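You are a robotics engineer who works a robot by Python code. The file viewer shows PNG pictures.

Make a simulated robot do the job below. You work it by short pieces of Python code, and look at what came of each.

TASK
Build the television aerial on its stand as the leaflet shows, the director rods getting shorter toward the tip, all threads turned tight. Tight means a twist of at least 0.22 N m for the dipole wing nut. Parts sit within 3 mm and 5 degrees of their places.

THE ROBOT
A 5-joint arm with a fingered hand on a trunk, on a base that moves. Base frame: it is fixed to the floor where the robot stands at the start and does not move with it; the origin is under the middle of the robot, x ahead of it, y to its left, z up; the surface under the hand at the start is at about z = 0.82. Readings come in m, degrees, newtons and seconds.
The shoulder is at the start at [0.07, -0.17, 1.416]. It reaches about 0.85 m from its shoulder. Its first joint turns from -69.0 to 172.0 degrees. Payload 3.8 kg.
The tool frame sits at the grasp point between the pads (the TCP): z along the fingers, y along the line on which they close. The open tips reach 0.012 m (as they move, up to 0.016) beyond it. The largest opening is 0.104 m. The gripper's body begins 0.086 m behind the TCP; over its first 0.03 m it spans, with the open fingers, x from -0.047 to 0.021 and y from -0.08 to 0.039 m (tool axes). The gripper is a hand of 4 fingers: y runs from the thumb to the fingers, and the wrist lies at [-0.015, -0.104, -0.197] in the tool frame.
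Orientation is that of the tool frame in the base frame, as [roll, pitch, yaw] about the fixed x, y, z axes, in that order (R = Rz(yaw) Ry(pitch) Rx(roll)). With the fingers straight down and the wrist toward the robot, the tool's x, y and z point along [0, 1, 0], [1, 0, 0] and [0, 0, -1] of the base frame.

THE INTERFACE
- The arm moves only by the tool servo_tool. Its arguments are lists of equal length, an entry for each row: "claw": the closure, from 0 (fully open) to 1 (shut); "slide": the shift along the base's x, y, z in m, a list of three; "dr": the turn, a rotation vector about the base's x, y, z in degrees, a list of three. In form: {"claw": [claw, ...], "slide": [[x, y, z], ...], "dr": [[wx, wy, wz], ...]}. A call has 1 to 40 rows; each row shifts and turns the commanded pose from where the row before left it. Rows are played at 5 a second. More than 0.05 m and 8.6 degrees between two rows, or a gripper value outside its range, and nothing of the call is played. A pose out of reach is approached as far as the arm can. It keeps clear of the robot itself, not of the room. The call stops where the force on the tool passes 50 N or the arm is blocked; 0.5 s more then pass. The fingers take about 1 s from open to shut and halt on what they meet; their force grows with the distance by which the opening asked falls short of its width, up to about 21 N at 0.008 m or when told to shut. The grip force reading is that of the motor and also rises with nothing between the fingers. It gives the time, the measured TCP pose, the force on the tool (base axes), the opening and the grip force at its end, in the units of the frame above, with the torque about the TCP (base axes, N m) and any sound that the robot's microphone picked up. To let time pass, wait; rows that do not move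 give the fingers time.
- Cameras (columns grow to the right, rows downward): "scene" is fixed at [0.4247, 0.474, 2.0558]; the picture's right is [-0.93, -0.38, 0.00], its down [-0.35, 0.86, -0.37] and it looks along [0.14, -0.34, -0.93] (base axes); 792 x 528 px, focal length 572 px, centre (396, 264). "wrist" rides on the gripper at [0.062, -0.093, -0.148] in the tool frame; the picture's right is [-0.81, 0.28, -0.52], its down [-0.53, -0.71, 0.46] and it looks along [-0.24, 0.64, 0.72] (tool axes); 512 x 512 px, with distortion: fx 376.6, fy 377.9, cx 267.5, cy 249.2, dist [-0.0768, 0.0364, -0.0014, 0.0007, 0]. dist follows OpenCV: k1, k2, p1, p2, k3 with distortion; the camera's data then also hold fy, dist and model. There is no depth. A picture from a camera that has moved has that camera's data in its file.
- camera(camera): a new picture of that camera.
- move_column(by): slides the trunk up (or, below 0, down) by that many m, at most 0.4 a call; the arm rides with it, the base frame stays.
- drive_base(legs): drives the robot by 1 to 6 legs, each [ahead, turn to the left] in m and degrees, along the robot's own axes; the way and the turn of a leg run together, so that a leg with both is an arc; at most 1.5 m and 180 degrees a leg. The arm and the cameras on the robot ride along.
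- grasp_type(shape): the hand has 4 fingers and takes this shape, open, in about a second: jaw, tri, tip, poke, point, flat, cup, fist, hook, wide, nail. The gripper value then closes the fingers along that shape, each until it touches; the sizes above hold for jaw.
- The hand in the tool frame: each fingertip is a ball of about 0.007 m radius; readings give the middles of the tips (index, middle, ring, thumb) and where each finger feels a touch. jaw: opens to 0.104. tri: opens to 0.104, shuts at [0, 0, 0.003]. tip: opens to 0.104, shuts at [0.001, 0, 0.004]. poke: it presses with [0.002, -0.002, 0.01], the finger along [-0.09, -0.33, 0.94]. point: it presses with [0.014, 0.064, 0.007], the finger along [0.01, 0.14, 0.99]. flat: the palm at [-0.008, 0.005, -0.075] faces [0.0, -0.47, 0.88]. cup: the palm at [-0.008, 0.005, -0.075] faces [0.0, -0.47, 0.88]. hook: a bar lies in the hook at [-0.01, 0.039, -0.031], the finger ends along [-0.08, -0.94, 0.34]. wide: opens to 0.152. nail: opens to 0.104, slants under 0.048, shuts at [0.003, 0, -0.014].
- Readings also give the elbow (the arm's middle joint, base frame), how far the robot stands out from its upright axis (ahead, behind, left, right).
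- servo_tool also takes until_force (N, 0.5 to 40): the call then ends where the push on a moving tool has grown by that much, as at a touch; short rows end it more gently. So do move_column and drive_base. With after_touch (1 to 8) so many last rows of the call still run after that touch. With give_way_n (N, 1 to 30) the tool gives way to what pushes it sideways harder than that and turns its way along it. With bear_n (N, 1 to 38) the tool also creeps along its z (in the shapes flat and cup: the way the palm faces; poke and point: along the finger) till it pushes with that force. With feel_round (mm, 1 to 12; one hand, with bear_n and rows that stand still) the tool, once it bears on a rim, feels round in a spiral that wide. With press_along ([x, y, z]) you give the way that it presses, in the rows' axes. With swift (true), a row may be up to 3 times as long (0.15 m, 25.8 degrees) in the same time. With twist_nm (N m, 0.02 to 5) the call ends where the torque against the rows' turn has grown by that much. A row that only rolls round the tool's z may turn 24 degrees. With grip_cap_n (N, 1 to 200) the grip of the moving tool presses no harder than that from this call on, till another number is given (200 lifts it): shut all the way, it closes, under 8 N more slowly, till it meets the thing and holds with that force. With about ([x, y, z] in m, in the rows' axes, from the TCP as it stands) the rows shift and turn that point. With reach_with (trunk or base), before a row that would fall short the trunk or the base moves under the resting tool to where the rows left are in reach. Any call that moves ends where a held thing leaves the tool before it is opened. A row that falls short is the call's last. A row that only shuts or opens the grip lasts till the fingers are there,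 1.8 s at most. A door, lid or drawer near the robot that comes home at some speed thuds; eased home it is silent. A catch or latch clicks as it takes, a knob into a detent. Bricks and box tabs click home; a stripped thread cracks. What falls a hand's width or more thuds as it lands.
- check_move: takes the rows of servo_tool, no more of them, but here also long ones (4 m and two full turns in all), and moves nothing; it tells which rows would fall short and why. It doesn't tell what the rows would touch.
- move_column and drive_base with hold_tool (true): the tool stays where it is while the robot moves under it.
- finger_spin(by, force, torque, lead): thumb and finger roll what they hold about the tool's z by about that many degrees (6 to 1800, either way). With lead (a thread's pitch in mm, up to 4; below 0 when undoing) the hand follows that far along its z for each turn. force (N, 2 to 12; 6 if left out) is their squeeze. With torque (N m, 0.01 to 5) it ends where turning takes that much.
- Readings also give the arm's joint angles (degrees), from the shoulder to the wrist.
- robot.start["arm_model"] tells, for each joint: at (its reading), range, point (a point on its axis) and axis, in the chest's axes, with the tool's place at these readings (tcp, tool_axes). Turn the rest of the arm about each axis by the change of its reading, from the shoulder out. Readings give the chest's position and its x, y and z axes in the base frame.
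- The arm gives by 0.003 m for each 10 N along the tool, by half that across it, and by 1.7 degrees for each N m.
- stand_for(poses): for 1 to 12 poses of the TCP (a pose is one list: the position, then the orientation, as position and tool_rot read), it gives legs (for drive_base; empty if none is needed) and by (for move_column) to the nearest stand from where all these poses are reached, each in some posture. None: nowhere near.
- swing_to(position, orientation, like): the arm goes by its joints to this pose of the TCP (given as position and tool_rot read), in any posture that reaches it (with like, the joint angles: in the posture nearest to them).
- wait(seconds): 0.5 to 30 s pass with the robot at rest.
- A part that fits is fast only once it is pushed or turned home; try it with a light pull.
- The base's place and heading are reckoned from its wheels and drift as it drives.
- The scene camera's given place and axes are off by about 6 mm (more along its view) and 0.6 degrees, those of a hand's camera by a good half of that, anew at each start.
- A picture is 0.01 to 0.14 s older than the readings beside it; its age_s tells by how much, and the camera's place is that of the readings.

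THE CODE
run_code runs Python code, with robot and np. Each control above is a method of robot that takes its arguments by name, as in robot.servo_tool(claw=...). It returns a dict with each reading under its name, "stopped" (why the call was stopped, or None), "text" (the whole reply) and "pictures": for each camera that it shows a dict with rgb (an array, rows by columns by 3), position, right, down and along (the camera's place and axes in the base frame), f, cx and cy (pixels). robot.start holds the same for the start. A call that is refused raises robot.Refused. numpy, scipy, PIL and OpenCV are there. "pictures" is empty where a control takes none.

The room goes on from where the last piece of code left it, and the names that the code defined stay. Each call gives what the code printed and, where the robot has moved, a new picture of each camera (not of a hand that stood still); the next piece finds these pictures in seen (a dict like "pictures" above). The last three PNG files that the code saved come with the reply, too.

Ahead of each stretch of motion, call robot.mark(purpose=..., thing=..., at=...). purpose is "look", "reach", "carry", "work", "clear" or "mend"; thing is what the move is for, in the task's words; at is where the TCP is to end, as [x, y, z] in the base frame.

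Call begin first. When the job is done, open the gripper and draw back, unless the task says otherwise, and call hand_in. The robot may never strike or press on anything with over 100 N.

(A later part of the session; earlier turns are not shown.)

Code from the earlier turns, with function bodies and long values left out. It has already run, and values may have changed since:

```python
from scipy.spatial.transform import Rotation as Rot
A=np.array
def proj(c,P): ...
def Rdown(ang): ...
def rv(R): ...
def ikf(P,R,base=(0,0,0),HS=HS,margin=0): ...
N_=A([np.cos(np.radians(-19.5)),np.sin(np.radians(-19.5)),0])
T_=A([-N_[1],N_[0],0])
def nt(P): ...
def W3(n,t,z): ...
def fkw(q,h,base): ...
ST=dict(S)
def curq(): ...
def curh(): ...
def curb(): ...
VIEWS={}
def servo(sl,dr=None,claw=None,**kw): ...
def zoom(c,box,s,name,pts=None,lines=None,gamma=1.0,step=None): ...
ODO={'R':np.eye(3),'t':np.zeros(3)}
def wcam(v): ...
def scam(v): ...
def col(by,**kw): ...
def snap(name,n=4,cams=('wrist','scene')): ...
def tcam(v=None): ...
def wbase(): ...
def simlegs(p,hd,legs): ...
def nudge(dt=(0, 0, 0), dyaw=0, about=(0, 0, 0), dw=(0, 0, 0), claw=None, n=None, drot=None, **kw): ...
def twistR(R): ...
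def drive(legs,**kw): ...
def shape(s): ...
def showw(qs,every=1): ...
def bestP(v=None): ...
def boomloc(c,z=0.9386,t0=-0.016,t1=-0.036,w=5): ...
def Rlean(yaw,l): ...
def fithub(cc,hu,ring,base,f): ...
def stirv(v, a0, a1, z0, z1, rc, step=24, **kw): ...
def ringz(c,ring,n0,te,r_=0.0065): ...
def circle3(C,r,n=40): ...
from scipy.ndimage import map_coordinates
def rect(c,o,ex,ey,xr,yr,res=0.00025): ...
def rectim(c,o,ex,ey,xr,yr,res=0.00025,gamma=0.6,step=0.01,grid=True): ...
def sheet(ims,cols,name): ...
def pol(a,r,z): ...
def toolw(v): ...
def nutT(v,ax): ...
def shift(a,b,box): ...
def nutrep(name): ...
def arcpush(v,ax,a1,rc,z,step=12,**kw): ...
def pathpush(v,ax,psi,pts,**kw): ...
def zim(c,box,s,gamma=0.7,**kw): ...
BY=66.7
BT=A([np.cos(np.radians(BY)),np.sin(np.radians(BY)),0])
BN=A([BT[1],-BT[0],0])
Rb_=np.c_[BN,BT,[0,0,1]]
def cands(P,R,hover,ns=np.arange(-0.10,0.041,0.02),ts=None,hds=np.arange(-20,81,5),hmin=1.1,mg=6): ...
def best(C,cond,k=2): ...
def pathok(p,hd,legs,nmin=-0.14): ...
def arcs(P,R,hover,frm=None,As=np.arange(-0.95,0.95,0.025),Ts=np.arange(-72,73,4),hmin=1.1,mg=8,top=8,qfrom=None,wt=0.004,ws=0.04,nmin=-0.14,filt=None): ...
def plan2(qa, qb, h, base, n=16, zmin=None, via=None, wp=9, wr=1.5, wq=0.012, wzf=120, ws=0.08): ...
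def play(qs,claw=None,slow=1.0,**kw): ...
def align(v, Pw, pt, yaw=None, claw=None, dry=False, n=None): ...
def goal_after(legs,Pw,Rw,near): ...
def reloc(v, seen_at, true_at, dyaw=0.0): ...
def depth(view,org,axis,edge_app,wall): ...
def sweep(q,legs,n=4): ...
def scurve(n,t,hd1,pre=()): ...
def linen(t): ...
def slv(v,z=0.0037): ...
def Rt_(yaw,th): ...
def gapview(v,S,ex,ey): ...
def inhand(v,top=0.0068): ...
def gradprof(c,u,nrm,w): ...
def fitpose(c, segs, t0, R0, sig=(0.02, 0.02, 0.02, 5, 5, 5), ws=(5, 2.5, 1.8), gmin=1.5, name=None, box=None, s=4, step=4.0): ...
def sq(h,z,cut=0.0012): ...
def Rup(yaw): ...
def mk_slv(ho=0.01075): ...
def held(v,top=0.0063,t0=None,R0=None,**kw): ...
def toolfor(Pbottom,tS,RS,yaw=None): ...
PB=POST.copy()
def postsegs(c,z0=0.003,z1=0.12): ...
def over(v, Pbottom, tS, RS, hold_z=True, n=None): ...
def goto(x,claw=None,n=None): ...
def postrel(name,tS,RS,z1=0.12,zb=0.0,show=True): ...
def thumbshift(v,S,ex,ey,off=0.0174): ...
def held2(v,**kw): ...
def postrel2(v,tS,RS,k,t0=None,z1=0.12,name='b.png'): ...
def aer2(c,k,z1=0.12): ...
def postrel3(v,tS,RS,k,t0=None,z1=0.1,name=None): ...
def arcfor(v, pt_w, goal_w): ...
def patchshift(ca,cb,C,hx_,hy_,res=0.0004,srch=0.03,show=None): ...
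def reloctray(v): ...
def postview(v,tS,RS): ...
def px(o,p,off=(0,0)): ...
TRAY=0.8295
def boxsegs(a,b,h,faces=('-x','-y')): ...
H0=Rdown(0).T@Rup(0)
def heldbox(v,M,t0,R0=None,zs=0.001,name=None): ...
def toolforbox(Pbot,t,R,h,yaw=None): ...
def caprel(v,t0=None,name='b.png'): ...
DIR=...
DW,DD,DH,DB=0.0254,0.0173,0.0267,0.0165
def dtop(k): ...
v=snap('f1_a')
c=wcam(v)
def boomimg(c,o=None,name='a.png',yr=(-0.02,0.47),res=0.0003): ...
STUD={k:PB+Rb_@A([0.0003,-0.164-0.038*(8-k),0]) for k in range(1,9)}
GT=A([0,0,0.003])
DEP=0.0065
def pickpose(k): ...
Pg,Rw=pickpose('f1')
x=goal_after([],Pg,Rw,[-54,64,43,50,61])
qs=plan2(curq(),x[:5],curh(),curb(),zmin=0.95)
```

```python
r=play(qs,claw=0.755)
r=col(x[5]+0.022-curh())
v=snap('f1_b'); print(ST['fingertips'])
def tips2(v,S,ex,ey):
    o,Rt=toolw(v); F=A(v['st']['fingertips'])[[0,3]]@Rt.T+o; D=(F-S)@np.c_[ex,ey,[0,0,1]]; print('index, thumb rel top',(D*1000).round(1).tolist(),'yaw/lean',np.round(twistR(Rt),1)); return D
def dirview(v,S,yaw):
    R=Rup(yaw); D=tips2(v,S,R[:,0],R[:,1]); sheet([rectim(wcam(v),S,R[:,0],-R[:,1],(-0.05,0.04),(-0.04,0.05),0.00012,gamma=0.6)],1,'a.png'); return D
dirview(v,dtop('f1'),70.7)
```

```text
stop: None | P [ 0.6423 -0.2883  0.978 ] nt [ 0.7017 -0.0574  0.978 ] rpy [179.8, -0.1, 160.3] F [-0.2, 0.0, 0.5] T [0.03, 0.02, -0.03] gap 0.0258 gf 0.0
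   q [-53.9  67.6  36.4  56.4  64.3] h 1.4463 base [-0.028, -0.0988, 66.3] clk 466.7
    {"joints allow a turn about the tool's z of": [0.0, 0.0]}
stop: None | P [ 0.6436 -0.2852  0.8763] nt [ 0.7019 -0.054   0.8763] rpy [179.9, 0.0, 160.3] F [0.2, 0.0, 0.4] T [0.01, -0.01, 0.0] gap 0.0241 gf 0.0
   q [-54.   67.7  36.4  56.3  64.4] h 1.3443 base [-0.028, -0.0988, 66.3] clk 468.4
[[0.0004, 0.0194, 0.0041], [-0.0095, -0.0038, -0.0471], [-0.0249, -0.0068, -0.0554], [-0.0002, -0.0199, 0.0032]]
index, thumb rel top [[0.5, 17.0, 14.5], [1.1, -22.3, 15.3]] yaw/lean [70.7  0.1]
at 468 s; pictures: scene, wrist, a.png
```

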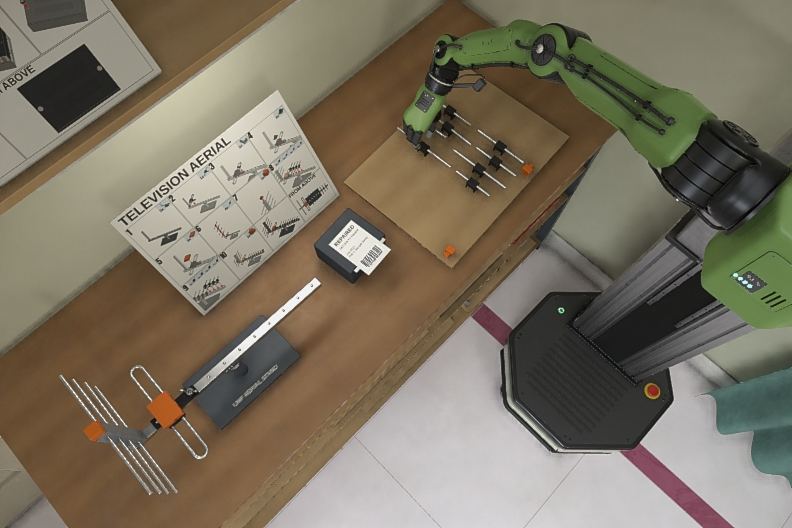

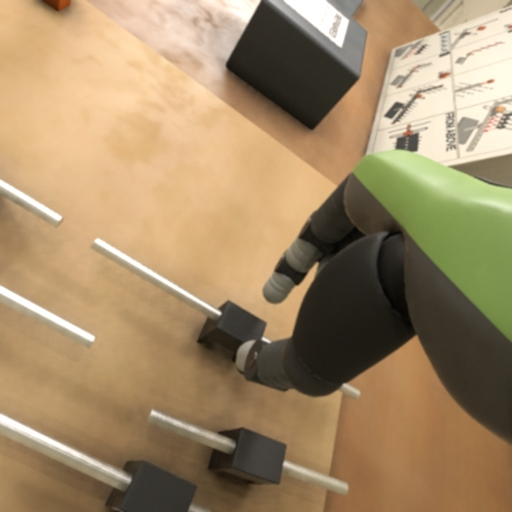

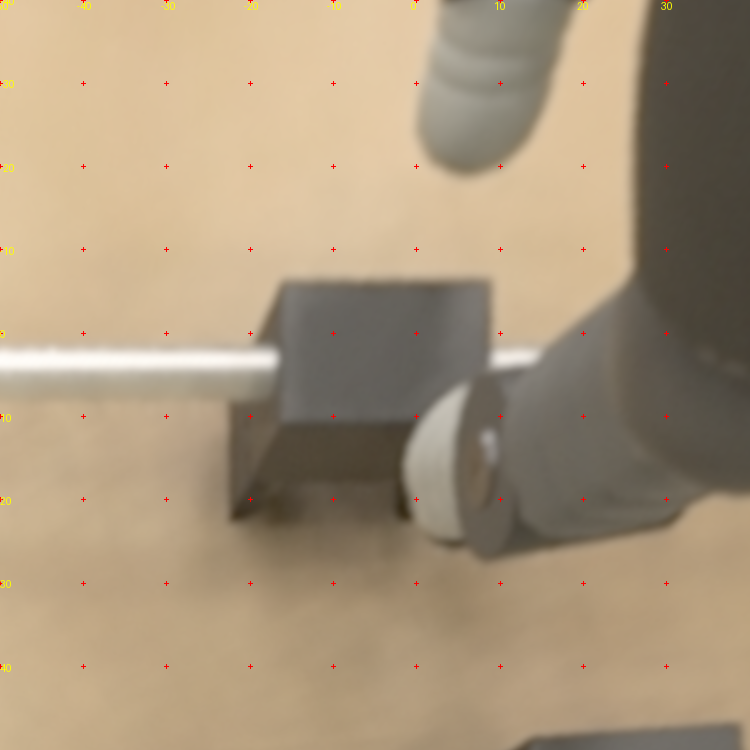

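```python
a_,b_2=DW/2,DD/2
def dirsegs(L=None,near=0.0):
    a,b=DW/2,DD/2
    M=[((-a+.001,b,0),(a-.001,b,0)),((a,0.003,0),(a,b-.001,0)),((-a+.001,-b,0),(near,-b,0)),((-a,-b+.001,-DH),(-a,0.002,-DH)),((-a,b,-.001),(-a,b,-0.012)),((-a,-b,-.002),(-a,-b,-DH+.002)),((-a,-0.003,0),(-a,0.003,0))]
    if L: M+=[((-L/2+0.004,0,-0.004),(-0.022,0,-0.004),0.003,s) for s in (1,-1)]
    return M
def finddir(v,k,t0=None,name='b.png',zs=0.0008):
    t,R=fitpose(wcam(v),dirsegs(),dtop(k) if t0 is None else t0,Rup(DIR[k][2]),sig=(0.02,0.02,zs,0.05,0.05,2),ws=(4,2,1.5),name=name); return t,R
t1,R1=finddir(v,'f1',dtop('f1')-N_*0.0037-T_*0.0022)
reloc(v,t1,dtop('f1')); S_=dtop('f1'); S_[2]=t1[2]; D=tips2(v,S_,N_,T_)
d=-(N_*D[:,0].mean()+T_*D[:,1].mean()); rise=nudge(dw=d*0.9); print(rise)
v=snap('f1_c'); t1,R1=finddir(v,'f1',S_,name=None); D=tips2(v,t1,N_,T_)
```

```text
fit mm [ 0.23  0.42 -0.28] deg [-0.    0.   -0.16] | sd [0.21 0.38 0.64 0.05 0.05 0.46] n 29 inl 1.00
base now [ 0.0133 -0.0938] 66.57
index, thumb rel top [[3.9, 18.8, 14.8], [4.7, -20.5, 15.6]] yaw/lean [70.7  0.1]
stop: None | P [ 0.6387 -0.2841  0.8696] nt [ 0.6969 -0.0546  0.8696] rpy [179.9, -0.1, 160.4] F [0.4, 0.3, -0.6] T [0.0, -0.01, 0.03] gap 0.0241 gf 0.1
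   q [-54.1  67.3  37.7  55.1  64. ] h 1.3442 base [-0.028, -0.0988, 66.3] clk 469.5
    {"joints allow a turn about the tool's z of": [0.0, 0.0]}
-0.005114405570794345
fit mm [1.41 1.88 0.32] deg [-0.    0.   -0.17] | sd [0.23 0.39 0.64 0.05 0.05 0.46] n 30 inl 1.00
index, thumb rel top [[-1.6, 19.0, 10.8], [-0.9, -20.3, 11.6]] yaw/lean [70.7  0.1]
at 470 s; pictures: scene, wrist, b.png
```

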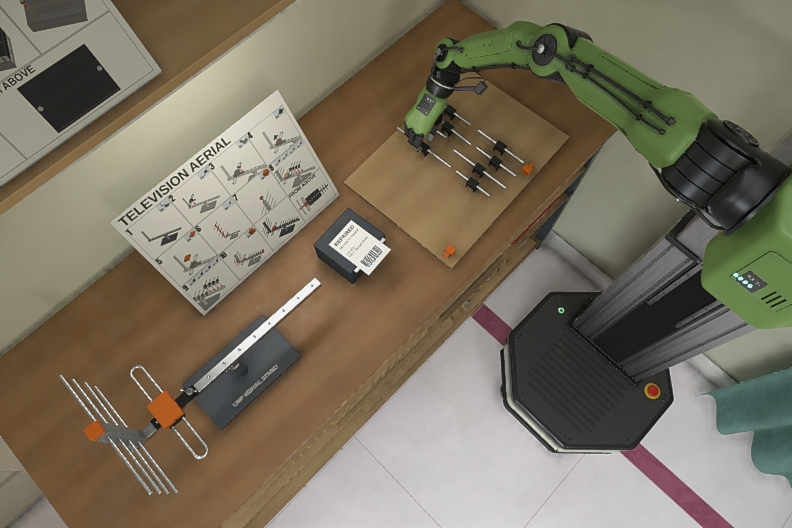

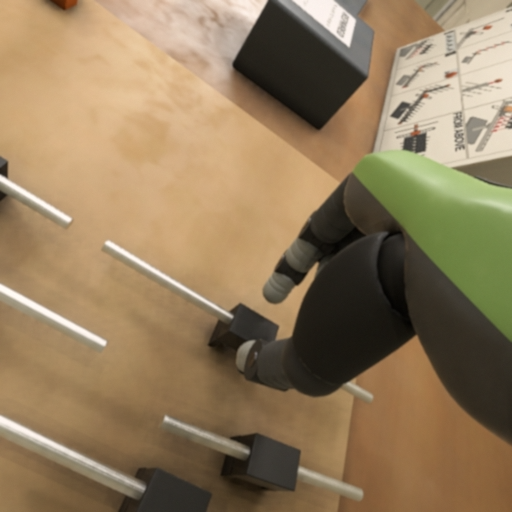

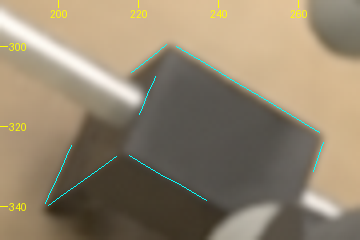

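```python
r=col(-0.0174,until_force=3)
v=snap('f1_d'); t1,R1=finddir(v,'f1',t1,name=None); D=tips2(v,t1,N_,T_)
r=servo([[0,0,0]]*3,claw=[0.85,1,1],grip_cap_n=10); print(ST['fingertips'],ST['touch'])
v=snap('f1_e')
DH_=dirsegs(0.173,near=-0.004)
tD,RD=heldbox(VIEWS['f1_d'],DH_,A([-0.001,0,-0.003]),name='c.png')
tD,RD=heldbox(v,DH_,A([-0.001,0,-0.003]),name='b.png')
```

```text
stop: None | P [ 0.6401 -0.2837  0.852 ] nt [ 0.6981 -0.0538  0.852 ] rpy [179.9, -0.1, 160.4] F [0.7, -0.2, -0.3] T [0.0, 0.01, 0.02] gap 0.0241 gf 0.1
   q [-54.   67.4  37.6  55.1  64.1] h 1.3267 base [-0.028, -0.0988, 66.3] clk 471.2
fit mm [-0.74  0.13 -0.6 ] deg [-0.    0.    0.15] | sd [0.23 0.41 0.61 0.05 0.05 0.43] n 32 inl 1.00
index, thumb rel top [[-0.9, 19.8, -7.2], [-0.2, -19.5, -6.4]] yaw/lean [70.7  0.2]
stop: None | P [ 0.6398 -0.2836  0.8521] nt [ 0.6978 -0.0538  0.8521] rpy [179.9, -0.1, 160.4] F [-0.2, -0.3, 0.3] T [-0.01, 0.0, -0.01] gap 0.0152 gf 10.3
   q [-54.1  67.4  37.7  55.1  64.1] h 1.3268 base [-0.028, -0.0988, 66.3] clk 472.8
    {'mean force': [0.0, -0.11, -0.05], 'touch': [[0.0005, 0.0085, 0.0038], None, None, [0.0, -0.009, 0.0027]], "joints allow a turn about the tool's z of": [0.0, 0.0]}
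[[0.0012, 0.0136, 0.0043], [-0.0078, -0.0028, -0.0556], [-0.0246, -0.0061, -0.0628], [-0.0002, -0.0143, 0.0015]] [[0.0005, 0.0085, 0.0038], None, None, [0.0, -0.009, 0.0027]]
fit mm [-0.59 -0.13 -0.38] deg [-0.43 -0.38  0.66] | sd [0.32 0.46 0.71 0.9  0.48 0.34] n 58 inl 1.00
   in hand: top [ 0.4 -0.1  2.6] tilt [-0.4 -0.4  0.7]
fit mm [-0.4   0.31 -0.22] deg [-2.93 -0.17  2.45] | sd [0.31 0.47 0.72 0.87 0.48 0.34] n 58 inl 1.00
   in hand: top [0.6 0.3 2.8] tilt [-2.9 -0.2  2.5]
at 473 s; pictures: scene, wrist, c.png, b.png
```

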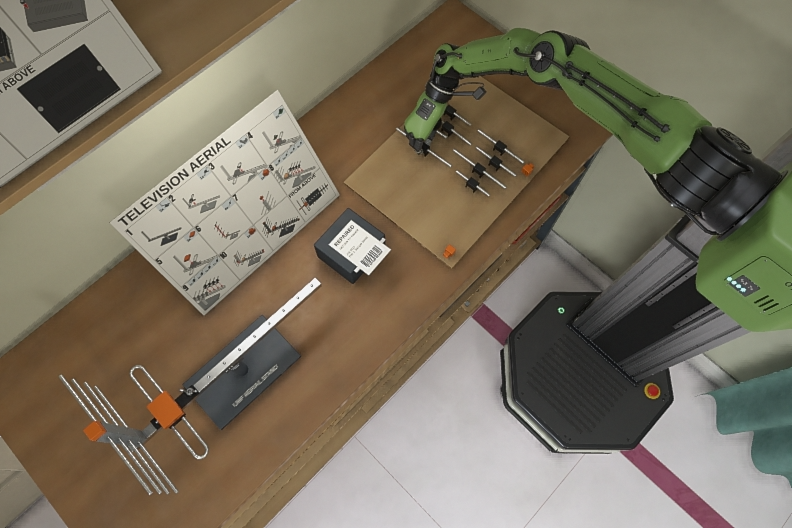

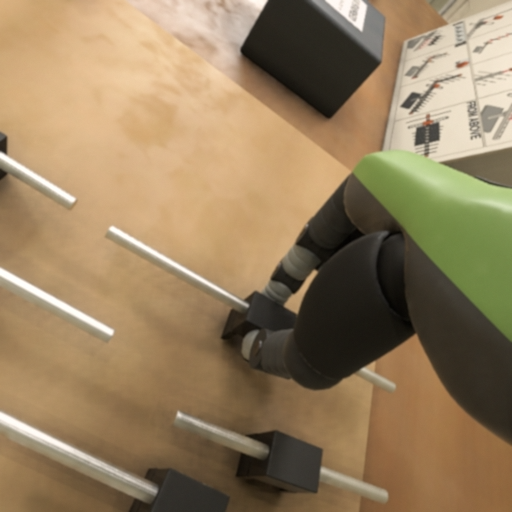

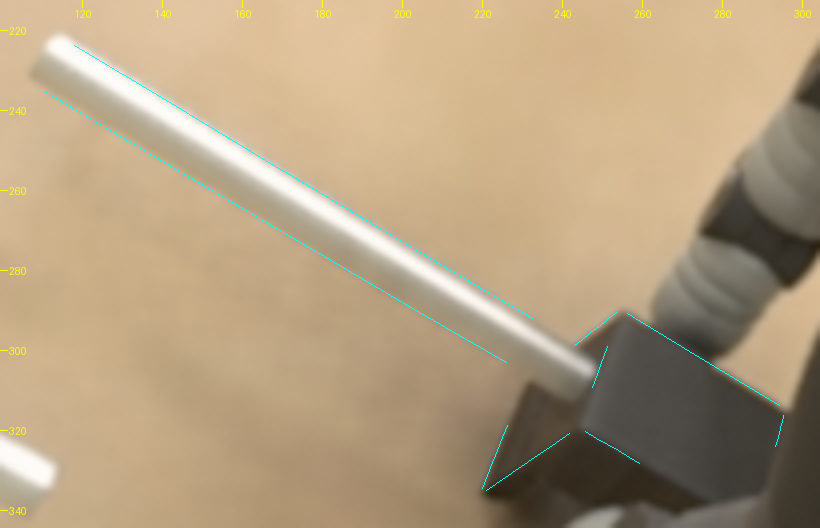

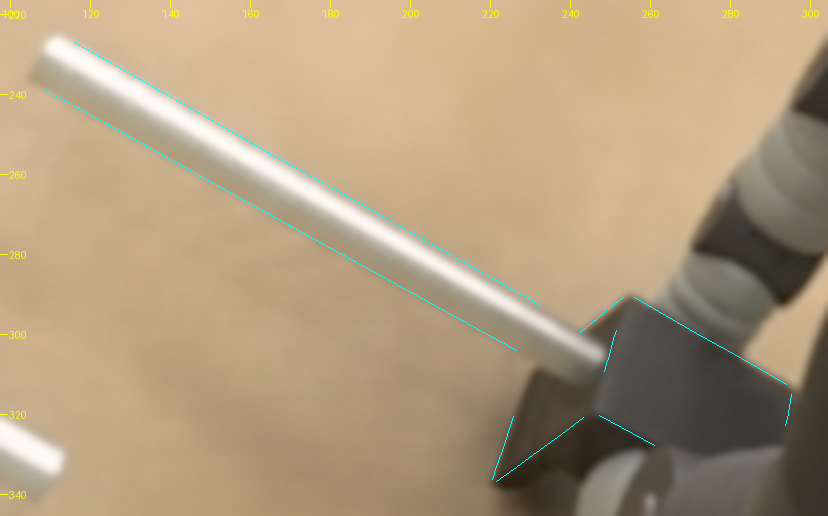

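```python
robot.mark(purpose='carry',thing='longest director rod',at=(STUD[8]+[0,0,0.013]).tolist())
r=col(0.05); print(ST['fingertips'],ST['touch'])
v=snap('f1_f'); tD,RD=heldbox(v,DH_,tD,RD,name='b.png')
```

```text
stop: None | P [ 0.6404 -0.2827  0.902 ] nt [ 0.698  -0.0527  0.902 ] rpy [179.9, -0.2, 160.4] F [0.5, 0.5, 0.7] T [-0.01, -0.02, 0.03] gap 0.0153 gf 10.0
   q [-54.1  67.3  37.8  55.1  64.1] h 1.3753 base [-0.028, -0.0988, 66.3] clk 474.0
    {'touch': [[0.0013, 0.0094, 0.0039], None, None, [0.0005, -0.0086, 0.0032]]}
[[0.0012, 0.0136, 0.0043], [-0.0085, -0.0024, -0.0586], [-0.0253, -0.0042, -0.0662], [-0.0002, -0.0143, 0.0015]] [[0.0013, 0.0094, 0.0039], None, None, [0.0005, -0.0086, 0.0032]]
fit mm [-0.25 -0.66  0.27] deg [ 4.38 -0.5  -1.12] | sd [0.35 0.54 0.73 1.07 0.5  0.35] n 59 inl 0.97
   in hand: top [ 0.4 -0.3  3.1] tilt [ 1.5 -0.6  1.4]
at 474 s; pictures: scene, wrist, b.png
```

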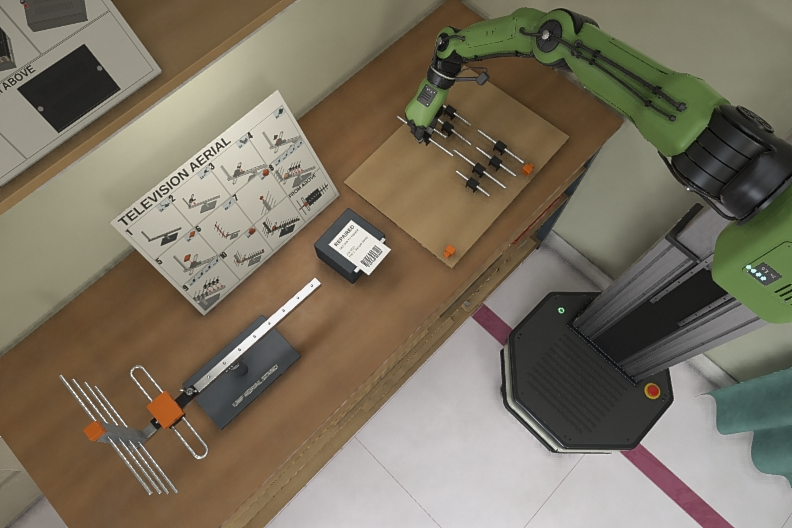

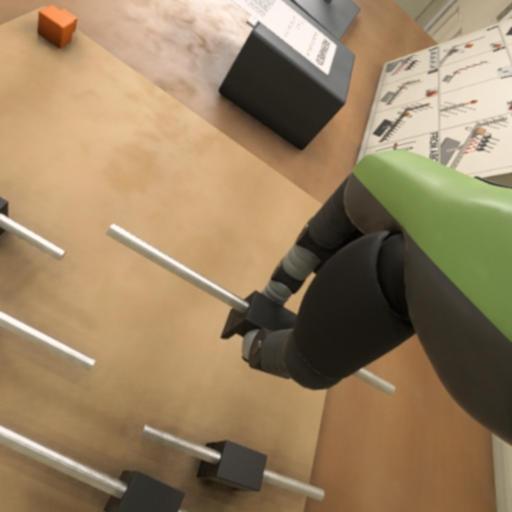

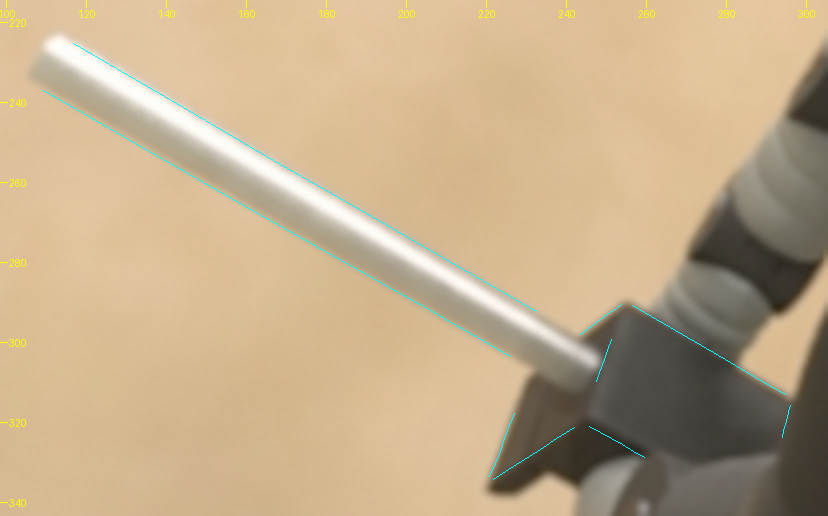

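```python
tc=tcam(v); t_,R_=heldbox(VIEWS['f1_e'],DH_,A([-0.001,0,-0.003]))
sheet([rectim(tc,t_+R_@A([0,-DD/2,0]),R_[:,0],-R_[:,2],(-0.02,0.006),(-0.003,0.033),0.00005,gamma=0.6,step=0.002),rectim(tc,t_+R_@A([-DW/2,0,0]),-R_[:,1],-R_[:,2],(-0.013,0.013),(-0.003,0.033),0.00005,gamma=0.6,step=0.002)],2,'a.png')
zoom(v['wrist'],(205,280,305,360),9,'b.png',gamma=0.6)
```

```text
fit mm [-0.4   0.31 -0.22] deg [-2.93 -0.17  2.45] | sd [0.31 0.47 0.72 0.87 0.48 0.34] n 58 inl 1.00
   in hand: top [0.6 0.3 2.8] tilt [-2.9 -0.2  2.5]
at 474 s; pictures: a.png, b.png
```

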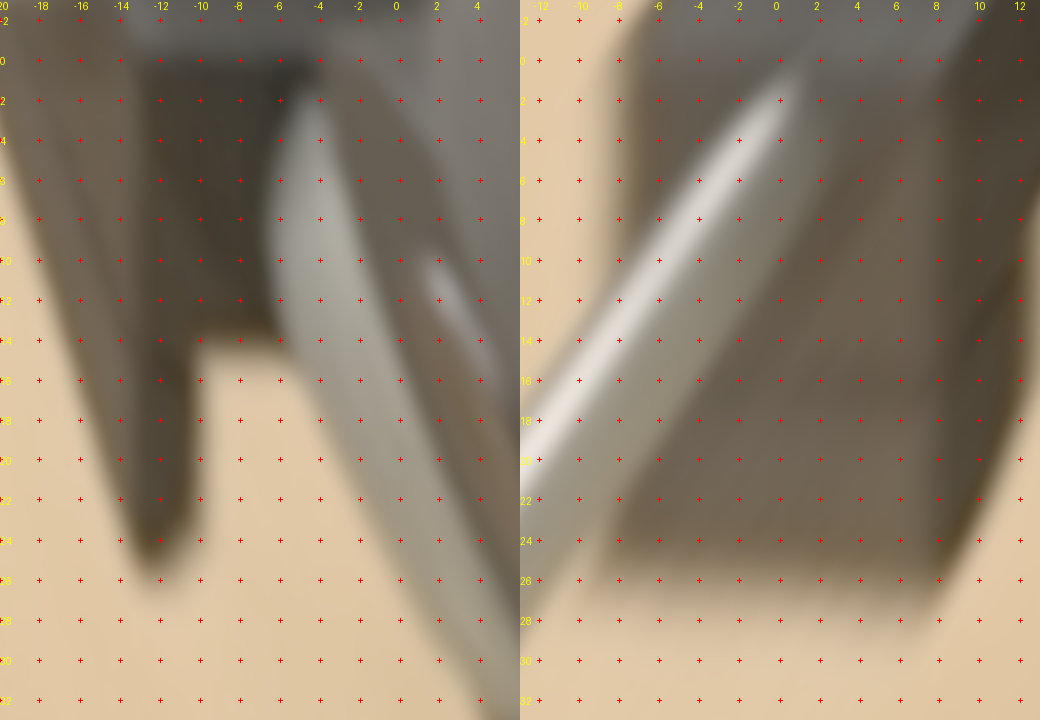

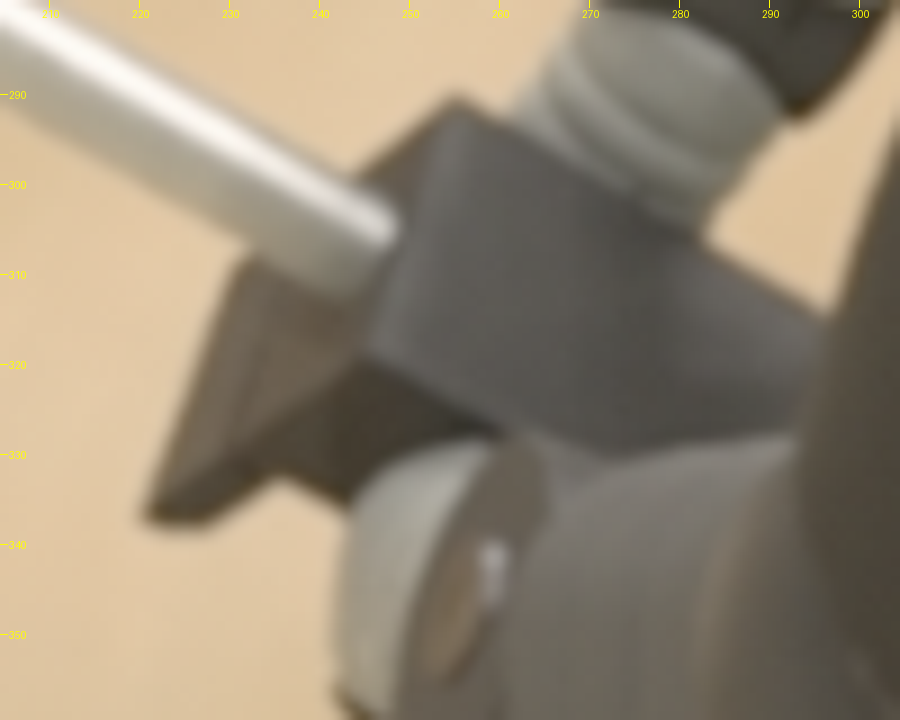

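```python
DB=0.0145
def dirsegs(L=None,near=0.0,held=False):
    a,b=DW/2,DD/2
    M=[((-a+.001,b,0),(a-.001,b,0)),((-a+.001,-b,0),(near,-b,0)),((-a,-b+.001,-DH),(-a,0.004,-DH)),((-a,b,-.001),(-a,b,-0.010)),((-a,-b,-.002),(-a,-b,-0.014))]
    if not held: M+=[((a,0.003,0),(a,b-.001,0))]
    M+=[((-a+.003,-b,-DB-.001),(-a+.003,-b,-DH+.003)),((-a+.0038,-b,-DB),(-0.006,-b,-DB))]
    if L: M+=[((-L/2+0.004,0,-0.004),(-0.022,0,-0.004),0.003,s) for s in (1,-1)]
    return M
def helddir(v,k,name='b.png',t0=None):
    import io,contextlib
    M=dirsegs(DIR[k][3],near=-0.004,held=True); res=[]; t0=H0@A([0,0,0.003]) if t0 is None else t0
    for dx in (-0.0015,0,0.0015):
      for rx in (-3,0,3):
        for yz in (-3,0,3):
            buf=io.StringIO()
            with contextlib.redirect_stdout(buf): t,R=fitpose(tcam(v),M,t0+A([dx,0,0]),H0@Rot.from_euler('xyz',[rx,0,yz],degrees=True).as_matrix(),sig=(0.02,0.02,0.0005,6,6,6),ws=(4,2,1.5),step=2)
            res.append((edgescore(tcam(v),M,t,R),t,R))
    res.sort(key=lambda z:-z[0])
    t,R=fitpose(tcam(v),M,res[0][1],res[0][2],sig=(0.02,0.02,0.0003,6,6,6),ws=(1.5,),step=2,name=name)
    print('   in hand: top',(H0.T@t*1000).round(1),'tilt',np.degrees(rv(H0.T@R)).round(1),'scores',[round(z[0],1) for z in res[::5]]); return t,R
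def edgescore(c,M,t,R):
    img=(np.clip(c['avg'],1,255)/255.)**0.8*255; tot=0
    for sgm in M:
        p,q=t+R@A(sgm[0],float),t+R@A(sgm[1],float)
        if len(sgm)>2:
            ax=(q-p)/np.linalg.norm(q-p); w=np.cross(ax,c['position']-p); w/=np.linalg.norm(w); p,q=p+w*sgm[2]*sgm[3],q+w*sgm[2]*sgm[3]
        U=proj(c,A([p+(q-p)*s for s in np.linspace(0,1,12)])); tg=U[-1]-U[0]; Ls=np.linalg.norm(tg); tg/=Ls; nr=A([-tg[1],tg[0]])
        s_=lambda d:np.stack([map_coordinates(img[...,k],[(U+nr*d)[:,1],(U+nr*d)[:,0]],order=1,mode='nearest') for k in range(3)],-1)
        tot+=np.sqrt(np.linalg.norm(s_(0.8)-s_(-0.8),axis=1)).mean()*min(Ls,25)/25
    return tot
_=helddir(VIEWS['f1_d'],'f1',name='c.png'); tD,RD=helddir(v,'f1')
```

```text
fit mm [-0.   -0.01  0.01] deg [ 0.01 -0.01 -0.01] | sd [0.14 0.21 0.29 0.57 0.32 0.24] n 75 inl 1.00
   in hand: top [ 0.2 -0.4  3.1] tilt [-1.8 -0.4  0.6] scores [np.float64(37.2), np.float64(37.2), np.float64(37.2), np.float64(33.3), np.float64(30.2), np.float64(29.6)]
fit mm [-0.03 -0.04  0.05] deg [-0.07 -0.03 -0.02] | sd [0.15 0.22 0.29 0.52 0.33 0.26] n 76 inl 0.99
   in hand: top [0.2 0.1 3.2] tilt [-4.  -0.6  1.5] scores [np.float64(47.2), np.float64(47.2), np.float64(47.2), np.float64(47.1), np.float64(35.3), np.float64(27.0)]
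at 474 s; pictures: c.png, b.png
```

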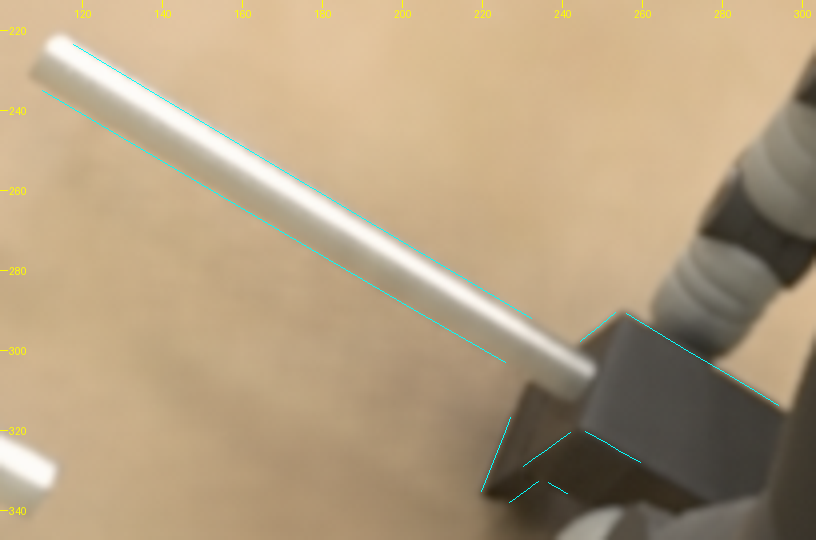

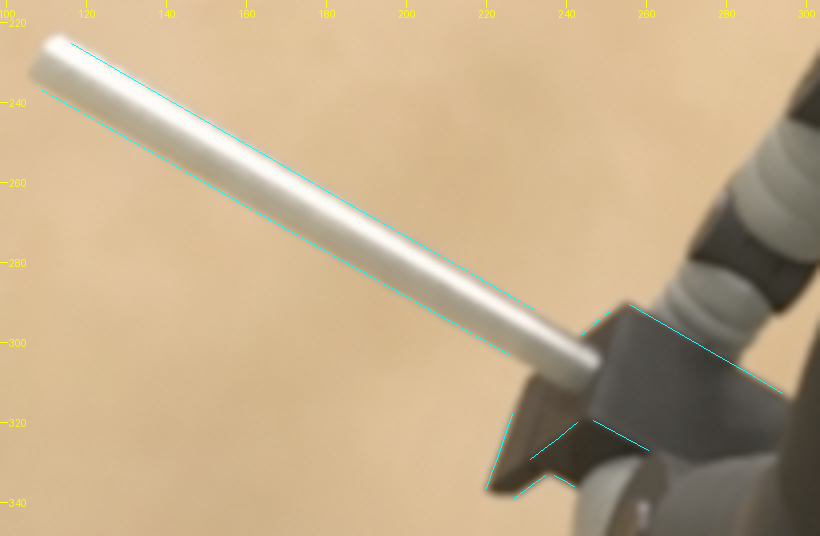

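```python
BIASD=Rot.from_euler('xyz',[1.8,0.4,-0.5],degrees=True).as_matrix()
def carryplan(k,tD,RD,hover=0.033,turn=0.0,short=0.003,pre=()):
    Pw,Rw=toolforbox(STUD[k]+[0,0,hover]-BT*short,tD,RD,DB); out=[]
    for a in np.arange(0.0,0.62,0.004):
        legs=list(pre)+[[a,turn]]
        try: x=goal_after(legs,Pw,Rw,[-53,100,78,12,100])
        except ValueError: continue
        if x[0]<0: out.append((abs(x[5]-curh()),legs,x))
    _,legs,x=min(out,key=lambda z:z[0]); p1,h1=simlegs(*wbase(),legs); print(np.round(legs,3).tolist(),x.round(3),'base',nt(p1)[:2].round(3),round(h1,1)); return legs,x
RD=RD@BIASD
legs,x=carryplan(8,tD,RD)
qs=plan2(curq(),x[:5],curh(),curb(),via=A([0,0,0.03])); showw(qs,2); sweep(x,legs)
```

```text
[[0.388, 0.0]] [-50.838  97.409  79.72    9.959  98.232   1.377] base [0.041 0.293] 66.6
[-54.  67.  38.  55.  64.] tcp [ 0.702 -0.044  0.901] yaw 71 lean 0 knuckle [0.702 0.006 0.941] cam [ 0.641 -0.137  1.049]
[-55.  71.  43.  53.  66.] tcp [ 0.694 -0.003  0.908] yaw 74 lean 2 knuckle [0.692 0.047 0.948] cam [ 0.641 -0.1    1.057]
[-55.  75.  48.  50.  68.] tcp [0.684 0.039 0.915] yaw 76 lean 2 knuckle [0.681 0.088 0.956] cam [ 0.638 -0.061  1.065]
[-55.  78.  53.  46.  71.] tcp [0.674 0.08  0.922] yaw 78 lean 3 knuckle [0.67  0.13  0.963] cam [ 0.632 -0.021  1.072]
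[-54.  82.  59.  41.  75.] tcp [0.663 0.122 0.93 ] yaw 77 lean 3 knuckle [0.659 0.171 0.971] cam [0.62  0.021 1.079]
[-53.  85.  64.  34.  79.] tcp [0.651 0.164 0.939] yaw 76 lean 3 knuckle [0.649 0.213 0.979] cam [0.605 0.064 1.088]
[-52.  89.  69.  27.  85.] tcp [0.639 0.204 0.95 ] yaw 73 lean 2 knuckle [0.638 0.254 0.991] cam [0.587 0.106 1.098]
[-52.  93.  75.  18.  91.] tcp [0.626 0.244 0.964] yaw 70 lean 2 knuckle [0.628 0.293 1.005] cam [0.566 0.148 1.111]
[-51.  97.  80.  10.  98.] tcp [0.613 0.282 0.982] yaw 66 lean 2 knuckle [0.617 0.33  1.023] cam [0.543 0.188 1.126]
sweep [[0.613, 0.282, 0.982], [0.619, 0.378, 0.982], [0.626, 0.475, 0.982], [0.633, 0.572, 0.982], [0.639, 0.669, 0.982]]
at 474 s; pictures: none, as the robot has not moved
```

```python
r=play(qs); r=drive(legs)
v=snap('f1_g'); tD,RD=helddir(v,'f1'); RD=RD@BIASD
c=wcam(v)
sheet([rectim(c,STUD[8],BN,-BT,(-0.04,0.04),(-0.05,0.1),0.00015,gamma=0.8)],1,'a.png')
```

```text
stop: None | P [0.6636 0.0477 0.98  ] nt [0.6096 0.2665 0.98  ] rpy [177.9, -0.4, 156.5] F [0.0, 0.9, 0.4] T [0.0, -0.02, 0.0] gap 0.0153 gf 10.0
   q [-50.8  96.7  79.1  11.3  96.9] h 1.3754 base [-0.028, -0.0988, 66.3] clk 476.6
    {'touch': [[0.0007, 0.0091, 0.0039], None, None, [-0.0006, -0.0086, 0.0034]], 'out of reach, approached as far as the arm can': "row 12 (row 12: the arm can't take that pose from this posture; short by 0.007 m and 1.0 degrees)", "joints allow a turn about the tool's z of": [0.0, 0.0]}
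stop: None | P [0.8217 0.4048 0.9809] nt [0.6394 0.6559 0.9809] rpy [177.9, -0.5, 156.3] F [-0.5, 0.0, 0.0] T [0.01, -0.03, -0.03] gap 0.0153 gf 10.0
   q [-50.9  96.7  79.   11.2  97.3] h 1.3758 base [0.1291, 0.2618, 66.4] clk 479.2
    {'touch': [[0.0013, 0.0099, 0.0041], None, None, [-0.0001, -0.0085, 0.0032]]}
   base by wheels [0.0419 0.2934] hd 66.7 | by command [0.0407 0.2935] hd 66.6
fit mm [-0.06 -0.1   0.14] deg [-0.03 -0.05 -0.03] | sd [0.14 0.21 0.29 0.56 0.33 0.25] n 76 inl 1.00
   in hand: top [ 0.1 -0.3  3.6] tilt [-2.6 -0.8  1.3] scores [np.float64(37.8), np.float64(37.8), np.float64(37.7), np.float64(32.8), np.float64(28.5), np.float64(24.0)]
at 479 s; pictures: scene, wrist, b.png, a.png
```

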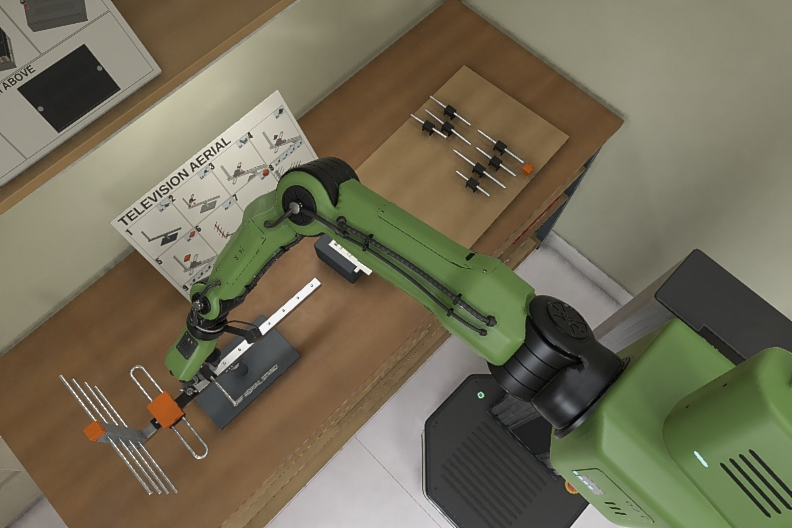

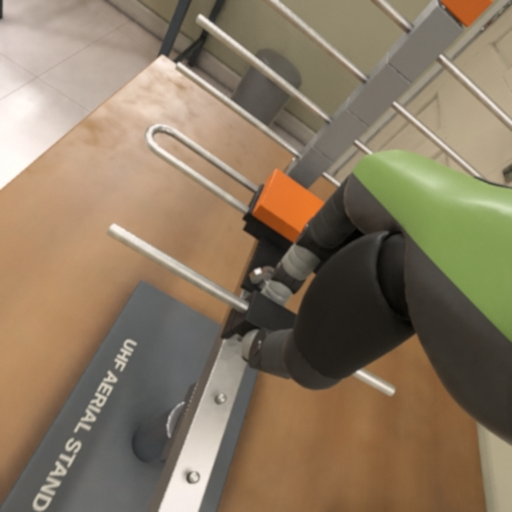

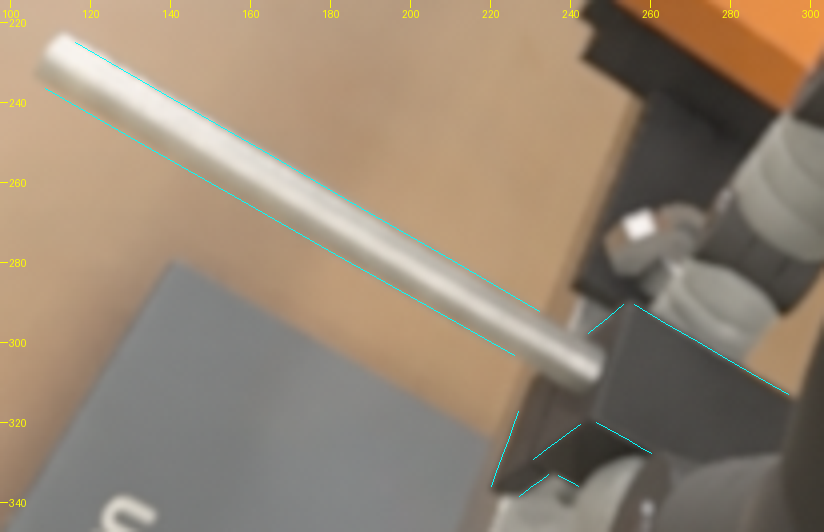

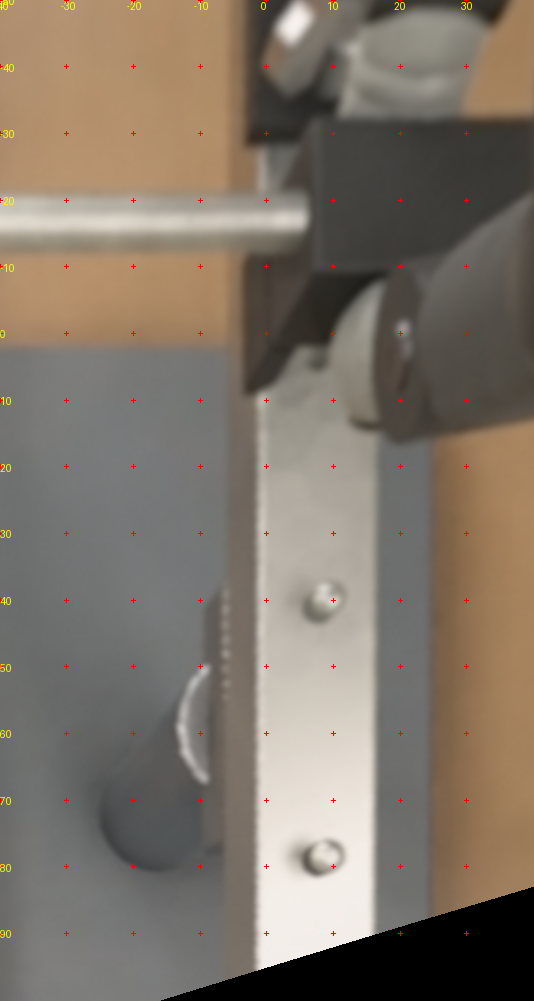

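```python
def arcsegs(cx,cy,z,r,a0,a1,n=3):
    an=np.radians(np.linspace(a0,a1,n+1)); return [((cx+r*np.cos(an[i]),cy+r*np.sin(an[i]),z),(cx+r*np.cos(an[i+1]),cy+r*np.sin(an[i+1]),z)) for i in range(n)]
def boomsegs(k):
    yend=-(0.038*(k-1)+0.0175); y0=max(-0.088,yend+0.001)
    M=[((-0.009,y0,0),(-0.009,-0.012,0)),((0.009,y0,0),(0.009,min(-0.012,y0+0.07),0))] if y0<-0.02 else []
    for j in (1,2):
        if k-j>=1: M+=arcsegs(0,-0.038*j,0,0.0024,190,300,2)+arcsegs(0,-0.038*j,0.0045,0.002,10,120,2)
    if yend>-0.1: M+=[((-0.008,yend,0),(0.008,yend,0))]
    return M
def dirrel(v,k,tD,RD,d0=(0,0),name='b.png',srch=0.0):
    import io,contextlib
    c=wcam(v); M=boomsegs(k); t0=STUD[k]+BN*d0[0]+BT*d0[1]
    if srch:
        G=np.arange(-srch,srch+1e-9,0.0007)
        dx=max(G,key=lambda x:edgescore(c,M[:2],t0+BN*x,Rup(BY))); dy=max(G,key=lambda y:edgescore(c,M[2:],t0+BN*dx+BT*y,Rup(BY))); t0=t0+BN*dx+BT*dy
    t,R=fitpose(c,M,t0,Rup(BY),sig=(0.02,0.02,0.001,0.05,0.05,1),ws=(2.5,1.5,1.2),step=1.2,name=name)
    o,Rt=toolw(v); bot=o+Rt@(tD+RD@A([0,0,-DB])); d=(bot-t)@Rb_
    print('stud seen',((t-STUD[k])@Rb_*1000).round(1),'| clip seat rel stud',(d*1000).round(1),'tilt',(np.degrees(rv(Rt@RD@R.T))@Rb_).round(1))
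    return t,twistR(R@Rup(0).T@Rdown(0))[0]-BY,d
tb,dy,d=dirrel(v,8,tD,RD,srch=0.015)
```

```text
fit mm [ 0.49  0.02 -0.97] deg [ 0.    0.   -0.24] | sd [0.23 0.13 0.49 0.05 0.05 0.13] n 52 inl 1.00
stud seen [ 7.9 -3.1 -1. ] | clip seat rel stud [-4.6 -7.  31.6] tilt [1.4 0.1 0.5]
at 479 s; pictures: b.png
```

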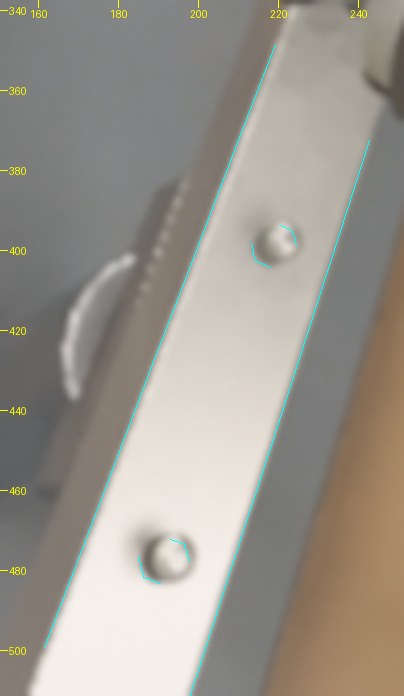

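```python
def boomsegs(k):
    yend=-(0.038*(k-1)+0.0175); y0=max(-0.088,yend+0.001)
    M=[((-0.009,y0,0),(-0.009,-0.012,0)),((0.009,y0,0),(0.009,min(-0.018,y0+0.07),0))] if y0<-0.02 else []
    for j in (1,2):
        if k-j>=1: M+=arcsegs(0,-0.038*j,0,0.0024,190,300,2)+arcsegs(0,-0.038*j,0.005,0.0025,10,120,2)
    if yend>-0.1: M+=[((-0.008,yend,0),(0.008,yend,0))]
    return M
tb,dy,d=dirrel(v,8,tD,RD,d0=(0.0079,-0.0031))
reloc(v,tb,STUD[8],dy)
def place_move(v,k,tD,RD,gain=1.0,rot=1.0):
    # arm move that stands the held clip upright over its stud; returns the descent left
    o,Rt=toolw(v); Pw,Rw=toolforbox(STUD[k],tD,RD,DB); w=rv(Rw@Rt.T)*rot; Rw=Rot.from_rotvec(w).as_matrix()@Rt; pt=tD+RD@A([0,0,-DB]); Pw=STUD[k]-Rw@pt
    b=curb(); h=curh(); q=curq(); p,R,_=fkw(q,h,b); Rn=ODO['R'].T@Rw@Rt.T@ODO['R']@R; dd=(Pw-o)*[gain,gain,1]; P=p+ODO['R'].T@dd
    x=min(ikf(P,Rn,b,HS=np.arange(h-0.25,h+0.25,0.002)),key=lambda z:np.abs(z[:5]-q).max()); print('shift',(dd@Rb_*1000).round(1),'turn',(np.degrees(w)@Rb_).round(1),'q',x.round(2),'rise of the hand %.4f'%(P[2]+h-x[5]-p[2]))
    return x
x=place_move(v,8,tD,RD,rot=0.7)
```

```text
fit mm [ 0.06  0.23 -1.11] deg [ 0.    0.   -0.15] | sd [0.23 0.14 0.49 0.05 0.05 0.13] n 54 inl 1.00
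stud seen [ 8.  -2.9 -1.1] | clip seat rel stud [-4.7 -7.2 31.8] tilt [1.4 0.1 0.5]
base now [0.034  0.2953] 66.72
shift [  4.7   7.4 -30.7] turn [-1.  -0.1 -0.3] q [-51.91  99.26  77.62  12.32 100.07   1.34] rise of the hand 0.0078
at 479 s; pictures: b.png
```

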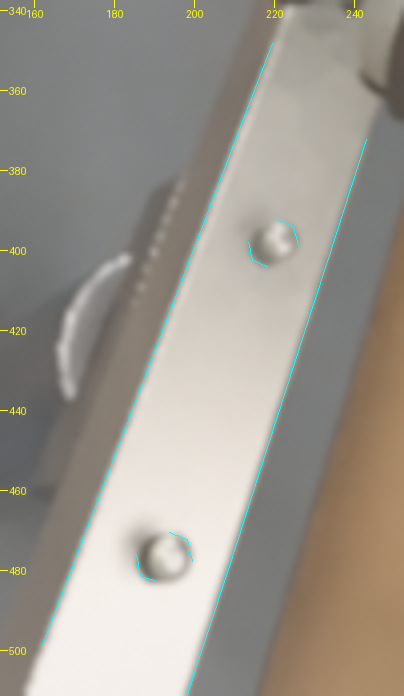

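```python
left=goto(x); print(left)
r=col(left+0.0155)
v=snap('f1_h'); tD,RD=helddir(v,'f1',name=None); RD=RD@BIASD; tb,dy,d=dirrel(v,8,tD,RD,srch=0.005)
```

```text
stop: None | P [0.83   0.4103 0.9873] nt [0.6454 0.6638 0.9873] rpy [178.7, -0.5, 156.1] F [0.3, 0.1, 0.3] T [-0.01, 0.01, 0.01] gap 0.0153 gf 10.0
   q [-51.7  98.9  77.7  12.5  99.5] h 1.3758 base [0.1291, 0.2618, 66.4] clk 480.0
    {'touch': [[0.0012, 0.0092, 0.0041], None, None, [0.0, -0.0082, 0.0036]], "joints allow a turn about the tool's z of": [0.0, 0.0]}
-0.0385191954013091
stop: None | P [0.8281 0.4099 0.9649] nt [0.6438 0.6628 0.9649] rpy [178.7, -0.5, 155.8] F [-0.6, 0.4, 0.3] T [0.05, 0.0, 0.02] gap 0.0153 gf 10.0
   q [-51.8  99.1  77.9  12.   99.9] h 1.3542 base [0.1291, 0.2618, 66.4] clk 480.9
    {'touch': [[0.0012, 0.0093, 0.0045], None, None, [0.0006, -0.0087, 0.0029]]}
fit mm [-0.04 -0.09  0.13] deg [-0.01 -0.02 -0.01] | sd [0.15 0.21 0.29 0.57 0.34 0.25] n 75 inl 1.00
   in hand: top [ 0.1 -0.3  3.6] tilt [-2.5 -0.9  1.2] scores [np.float64(36.4), np.float64(36.4), np.float64(36.4), np.float64(31.8), np.float64(29.3), np.float64(24.2)]
fit mm [ 0.22 -0.08 -0.4 ] deg [-0.    0.    0.07] | sd [0.21 0.09 0.42 0.05 0.05 0.13] n 56 inl 1.00
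stud seen [ 0.1  0.5 -0.4] | clip seat rel stud [-0.3  0.8 16.2] tilt [ 0.5 -0.2 -0.2]
at 481 s; pictures: scene, wrist, b.png
```

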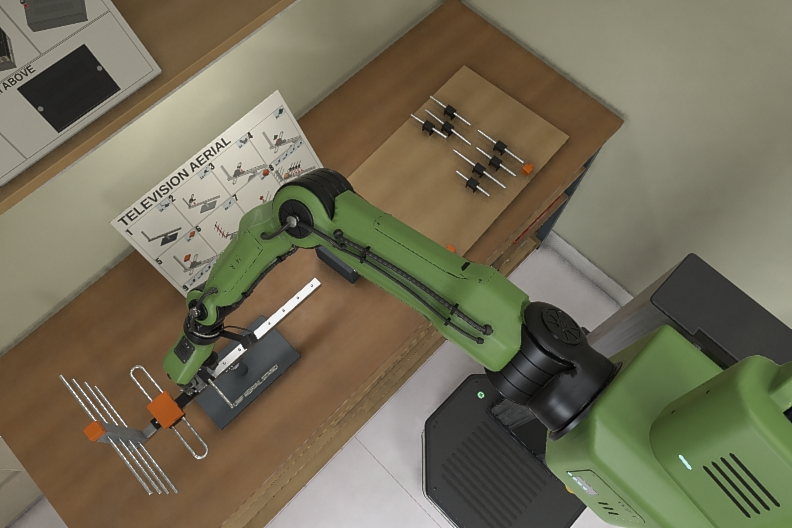

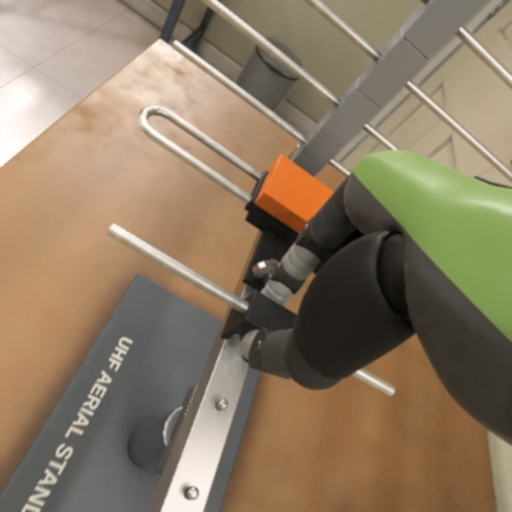

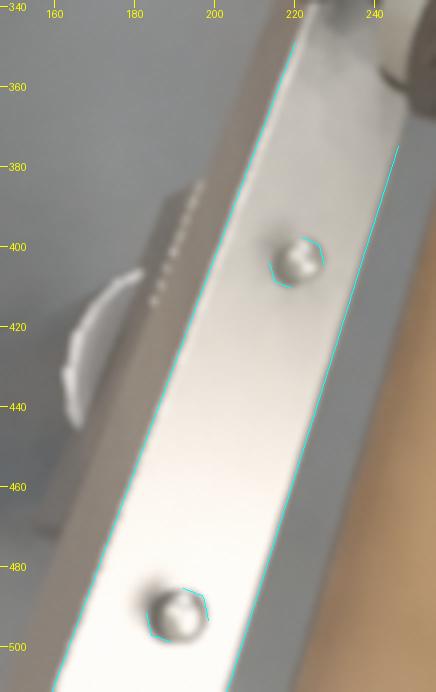

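```python
r=col(-0.018,until_force=4); print(r.get('heard'))
v=snap('f1_i'); tD2,RD2=helddir(v,'f1',name='c.png'); RD2=RD2@BIASD; tb,dy,d=dirrel(v,8,tD2,RD2,srch=0.004,name=None)
```

```text
stop: the force on the tool changed by as much as was asked; the commanded pose is now the measured one | P [0.8302 0.4118 0.9563] nt [0.6451 0.6653 0.9563] rpy [178.7, -0.6, 155.6] F [-0.1, -0.5, 3.0] T [-0.05, 0.01, 0.02] gap 0.0151 gf 9.6
   q [-51.8  99.1  77.7  12.1 100.1] h 1.3456 base [0.1291, 0.2618, 66.4] clk 482.4
    {'touch': [[0.0013, 0.0085, 0.004], None, None, [-0.0001, -0.0089, 0.0031]]}
None
fit mm [-0.06 -0.12  0.16] deg [-0.09 -0.04 -0.04] | sd [0.15 0.22 0.29 0.56 0.33 0.26] n 76 inl 1.00
   in hand: top [0.3 0.1 3.6] tilt [-3.6 -0.2  1.2] scores [np.float64(38.5), np.float64(38.4), np.float64(38.4), np.float64(32.3), np.float64(32.1), np.float64(28.0)]
fit mm [ 0.62  0.37 -1.19] deg [-0.    0.01  0.15] | sd [0.21 0.09 0.39 0.05 0.05 0.12] n 57 inl 1.00
stud seen [-1.3  2.  -1.2] | clip seat rel stud [0.6 1.6 7. ] tilt [-0.7  0.6 -0.2]
at 482 s; pictures: scene, wrist, c.png
```

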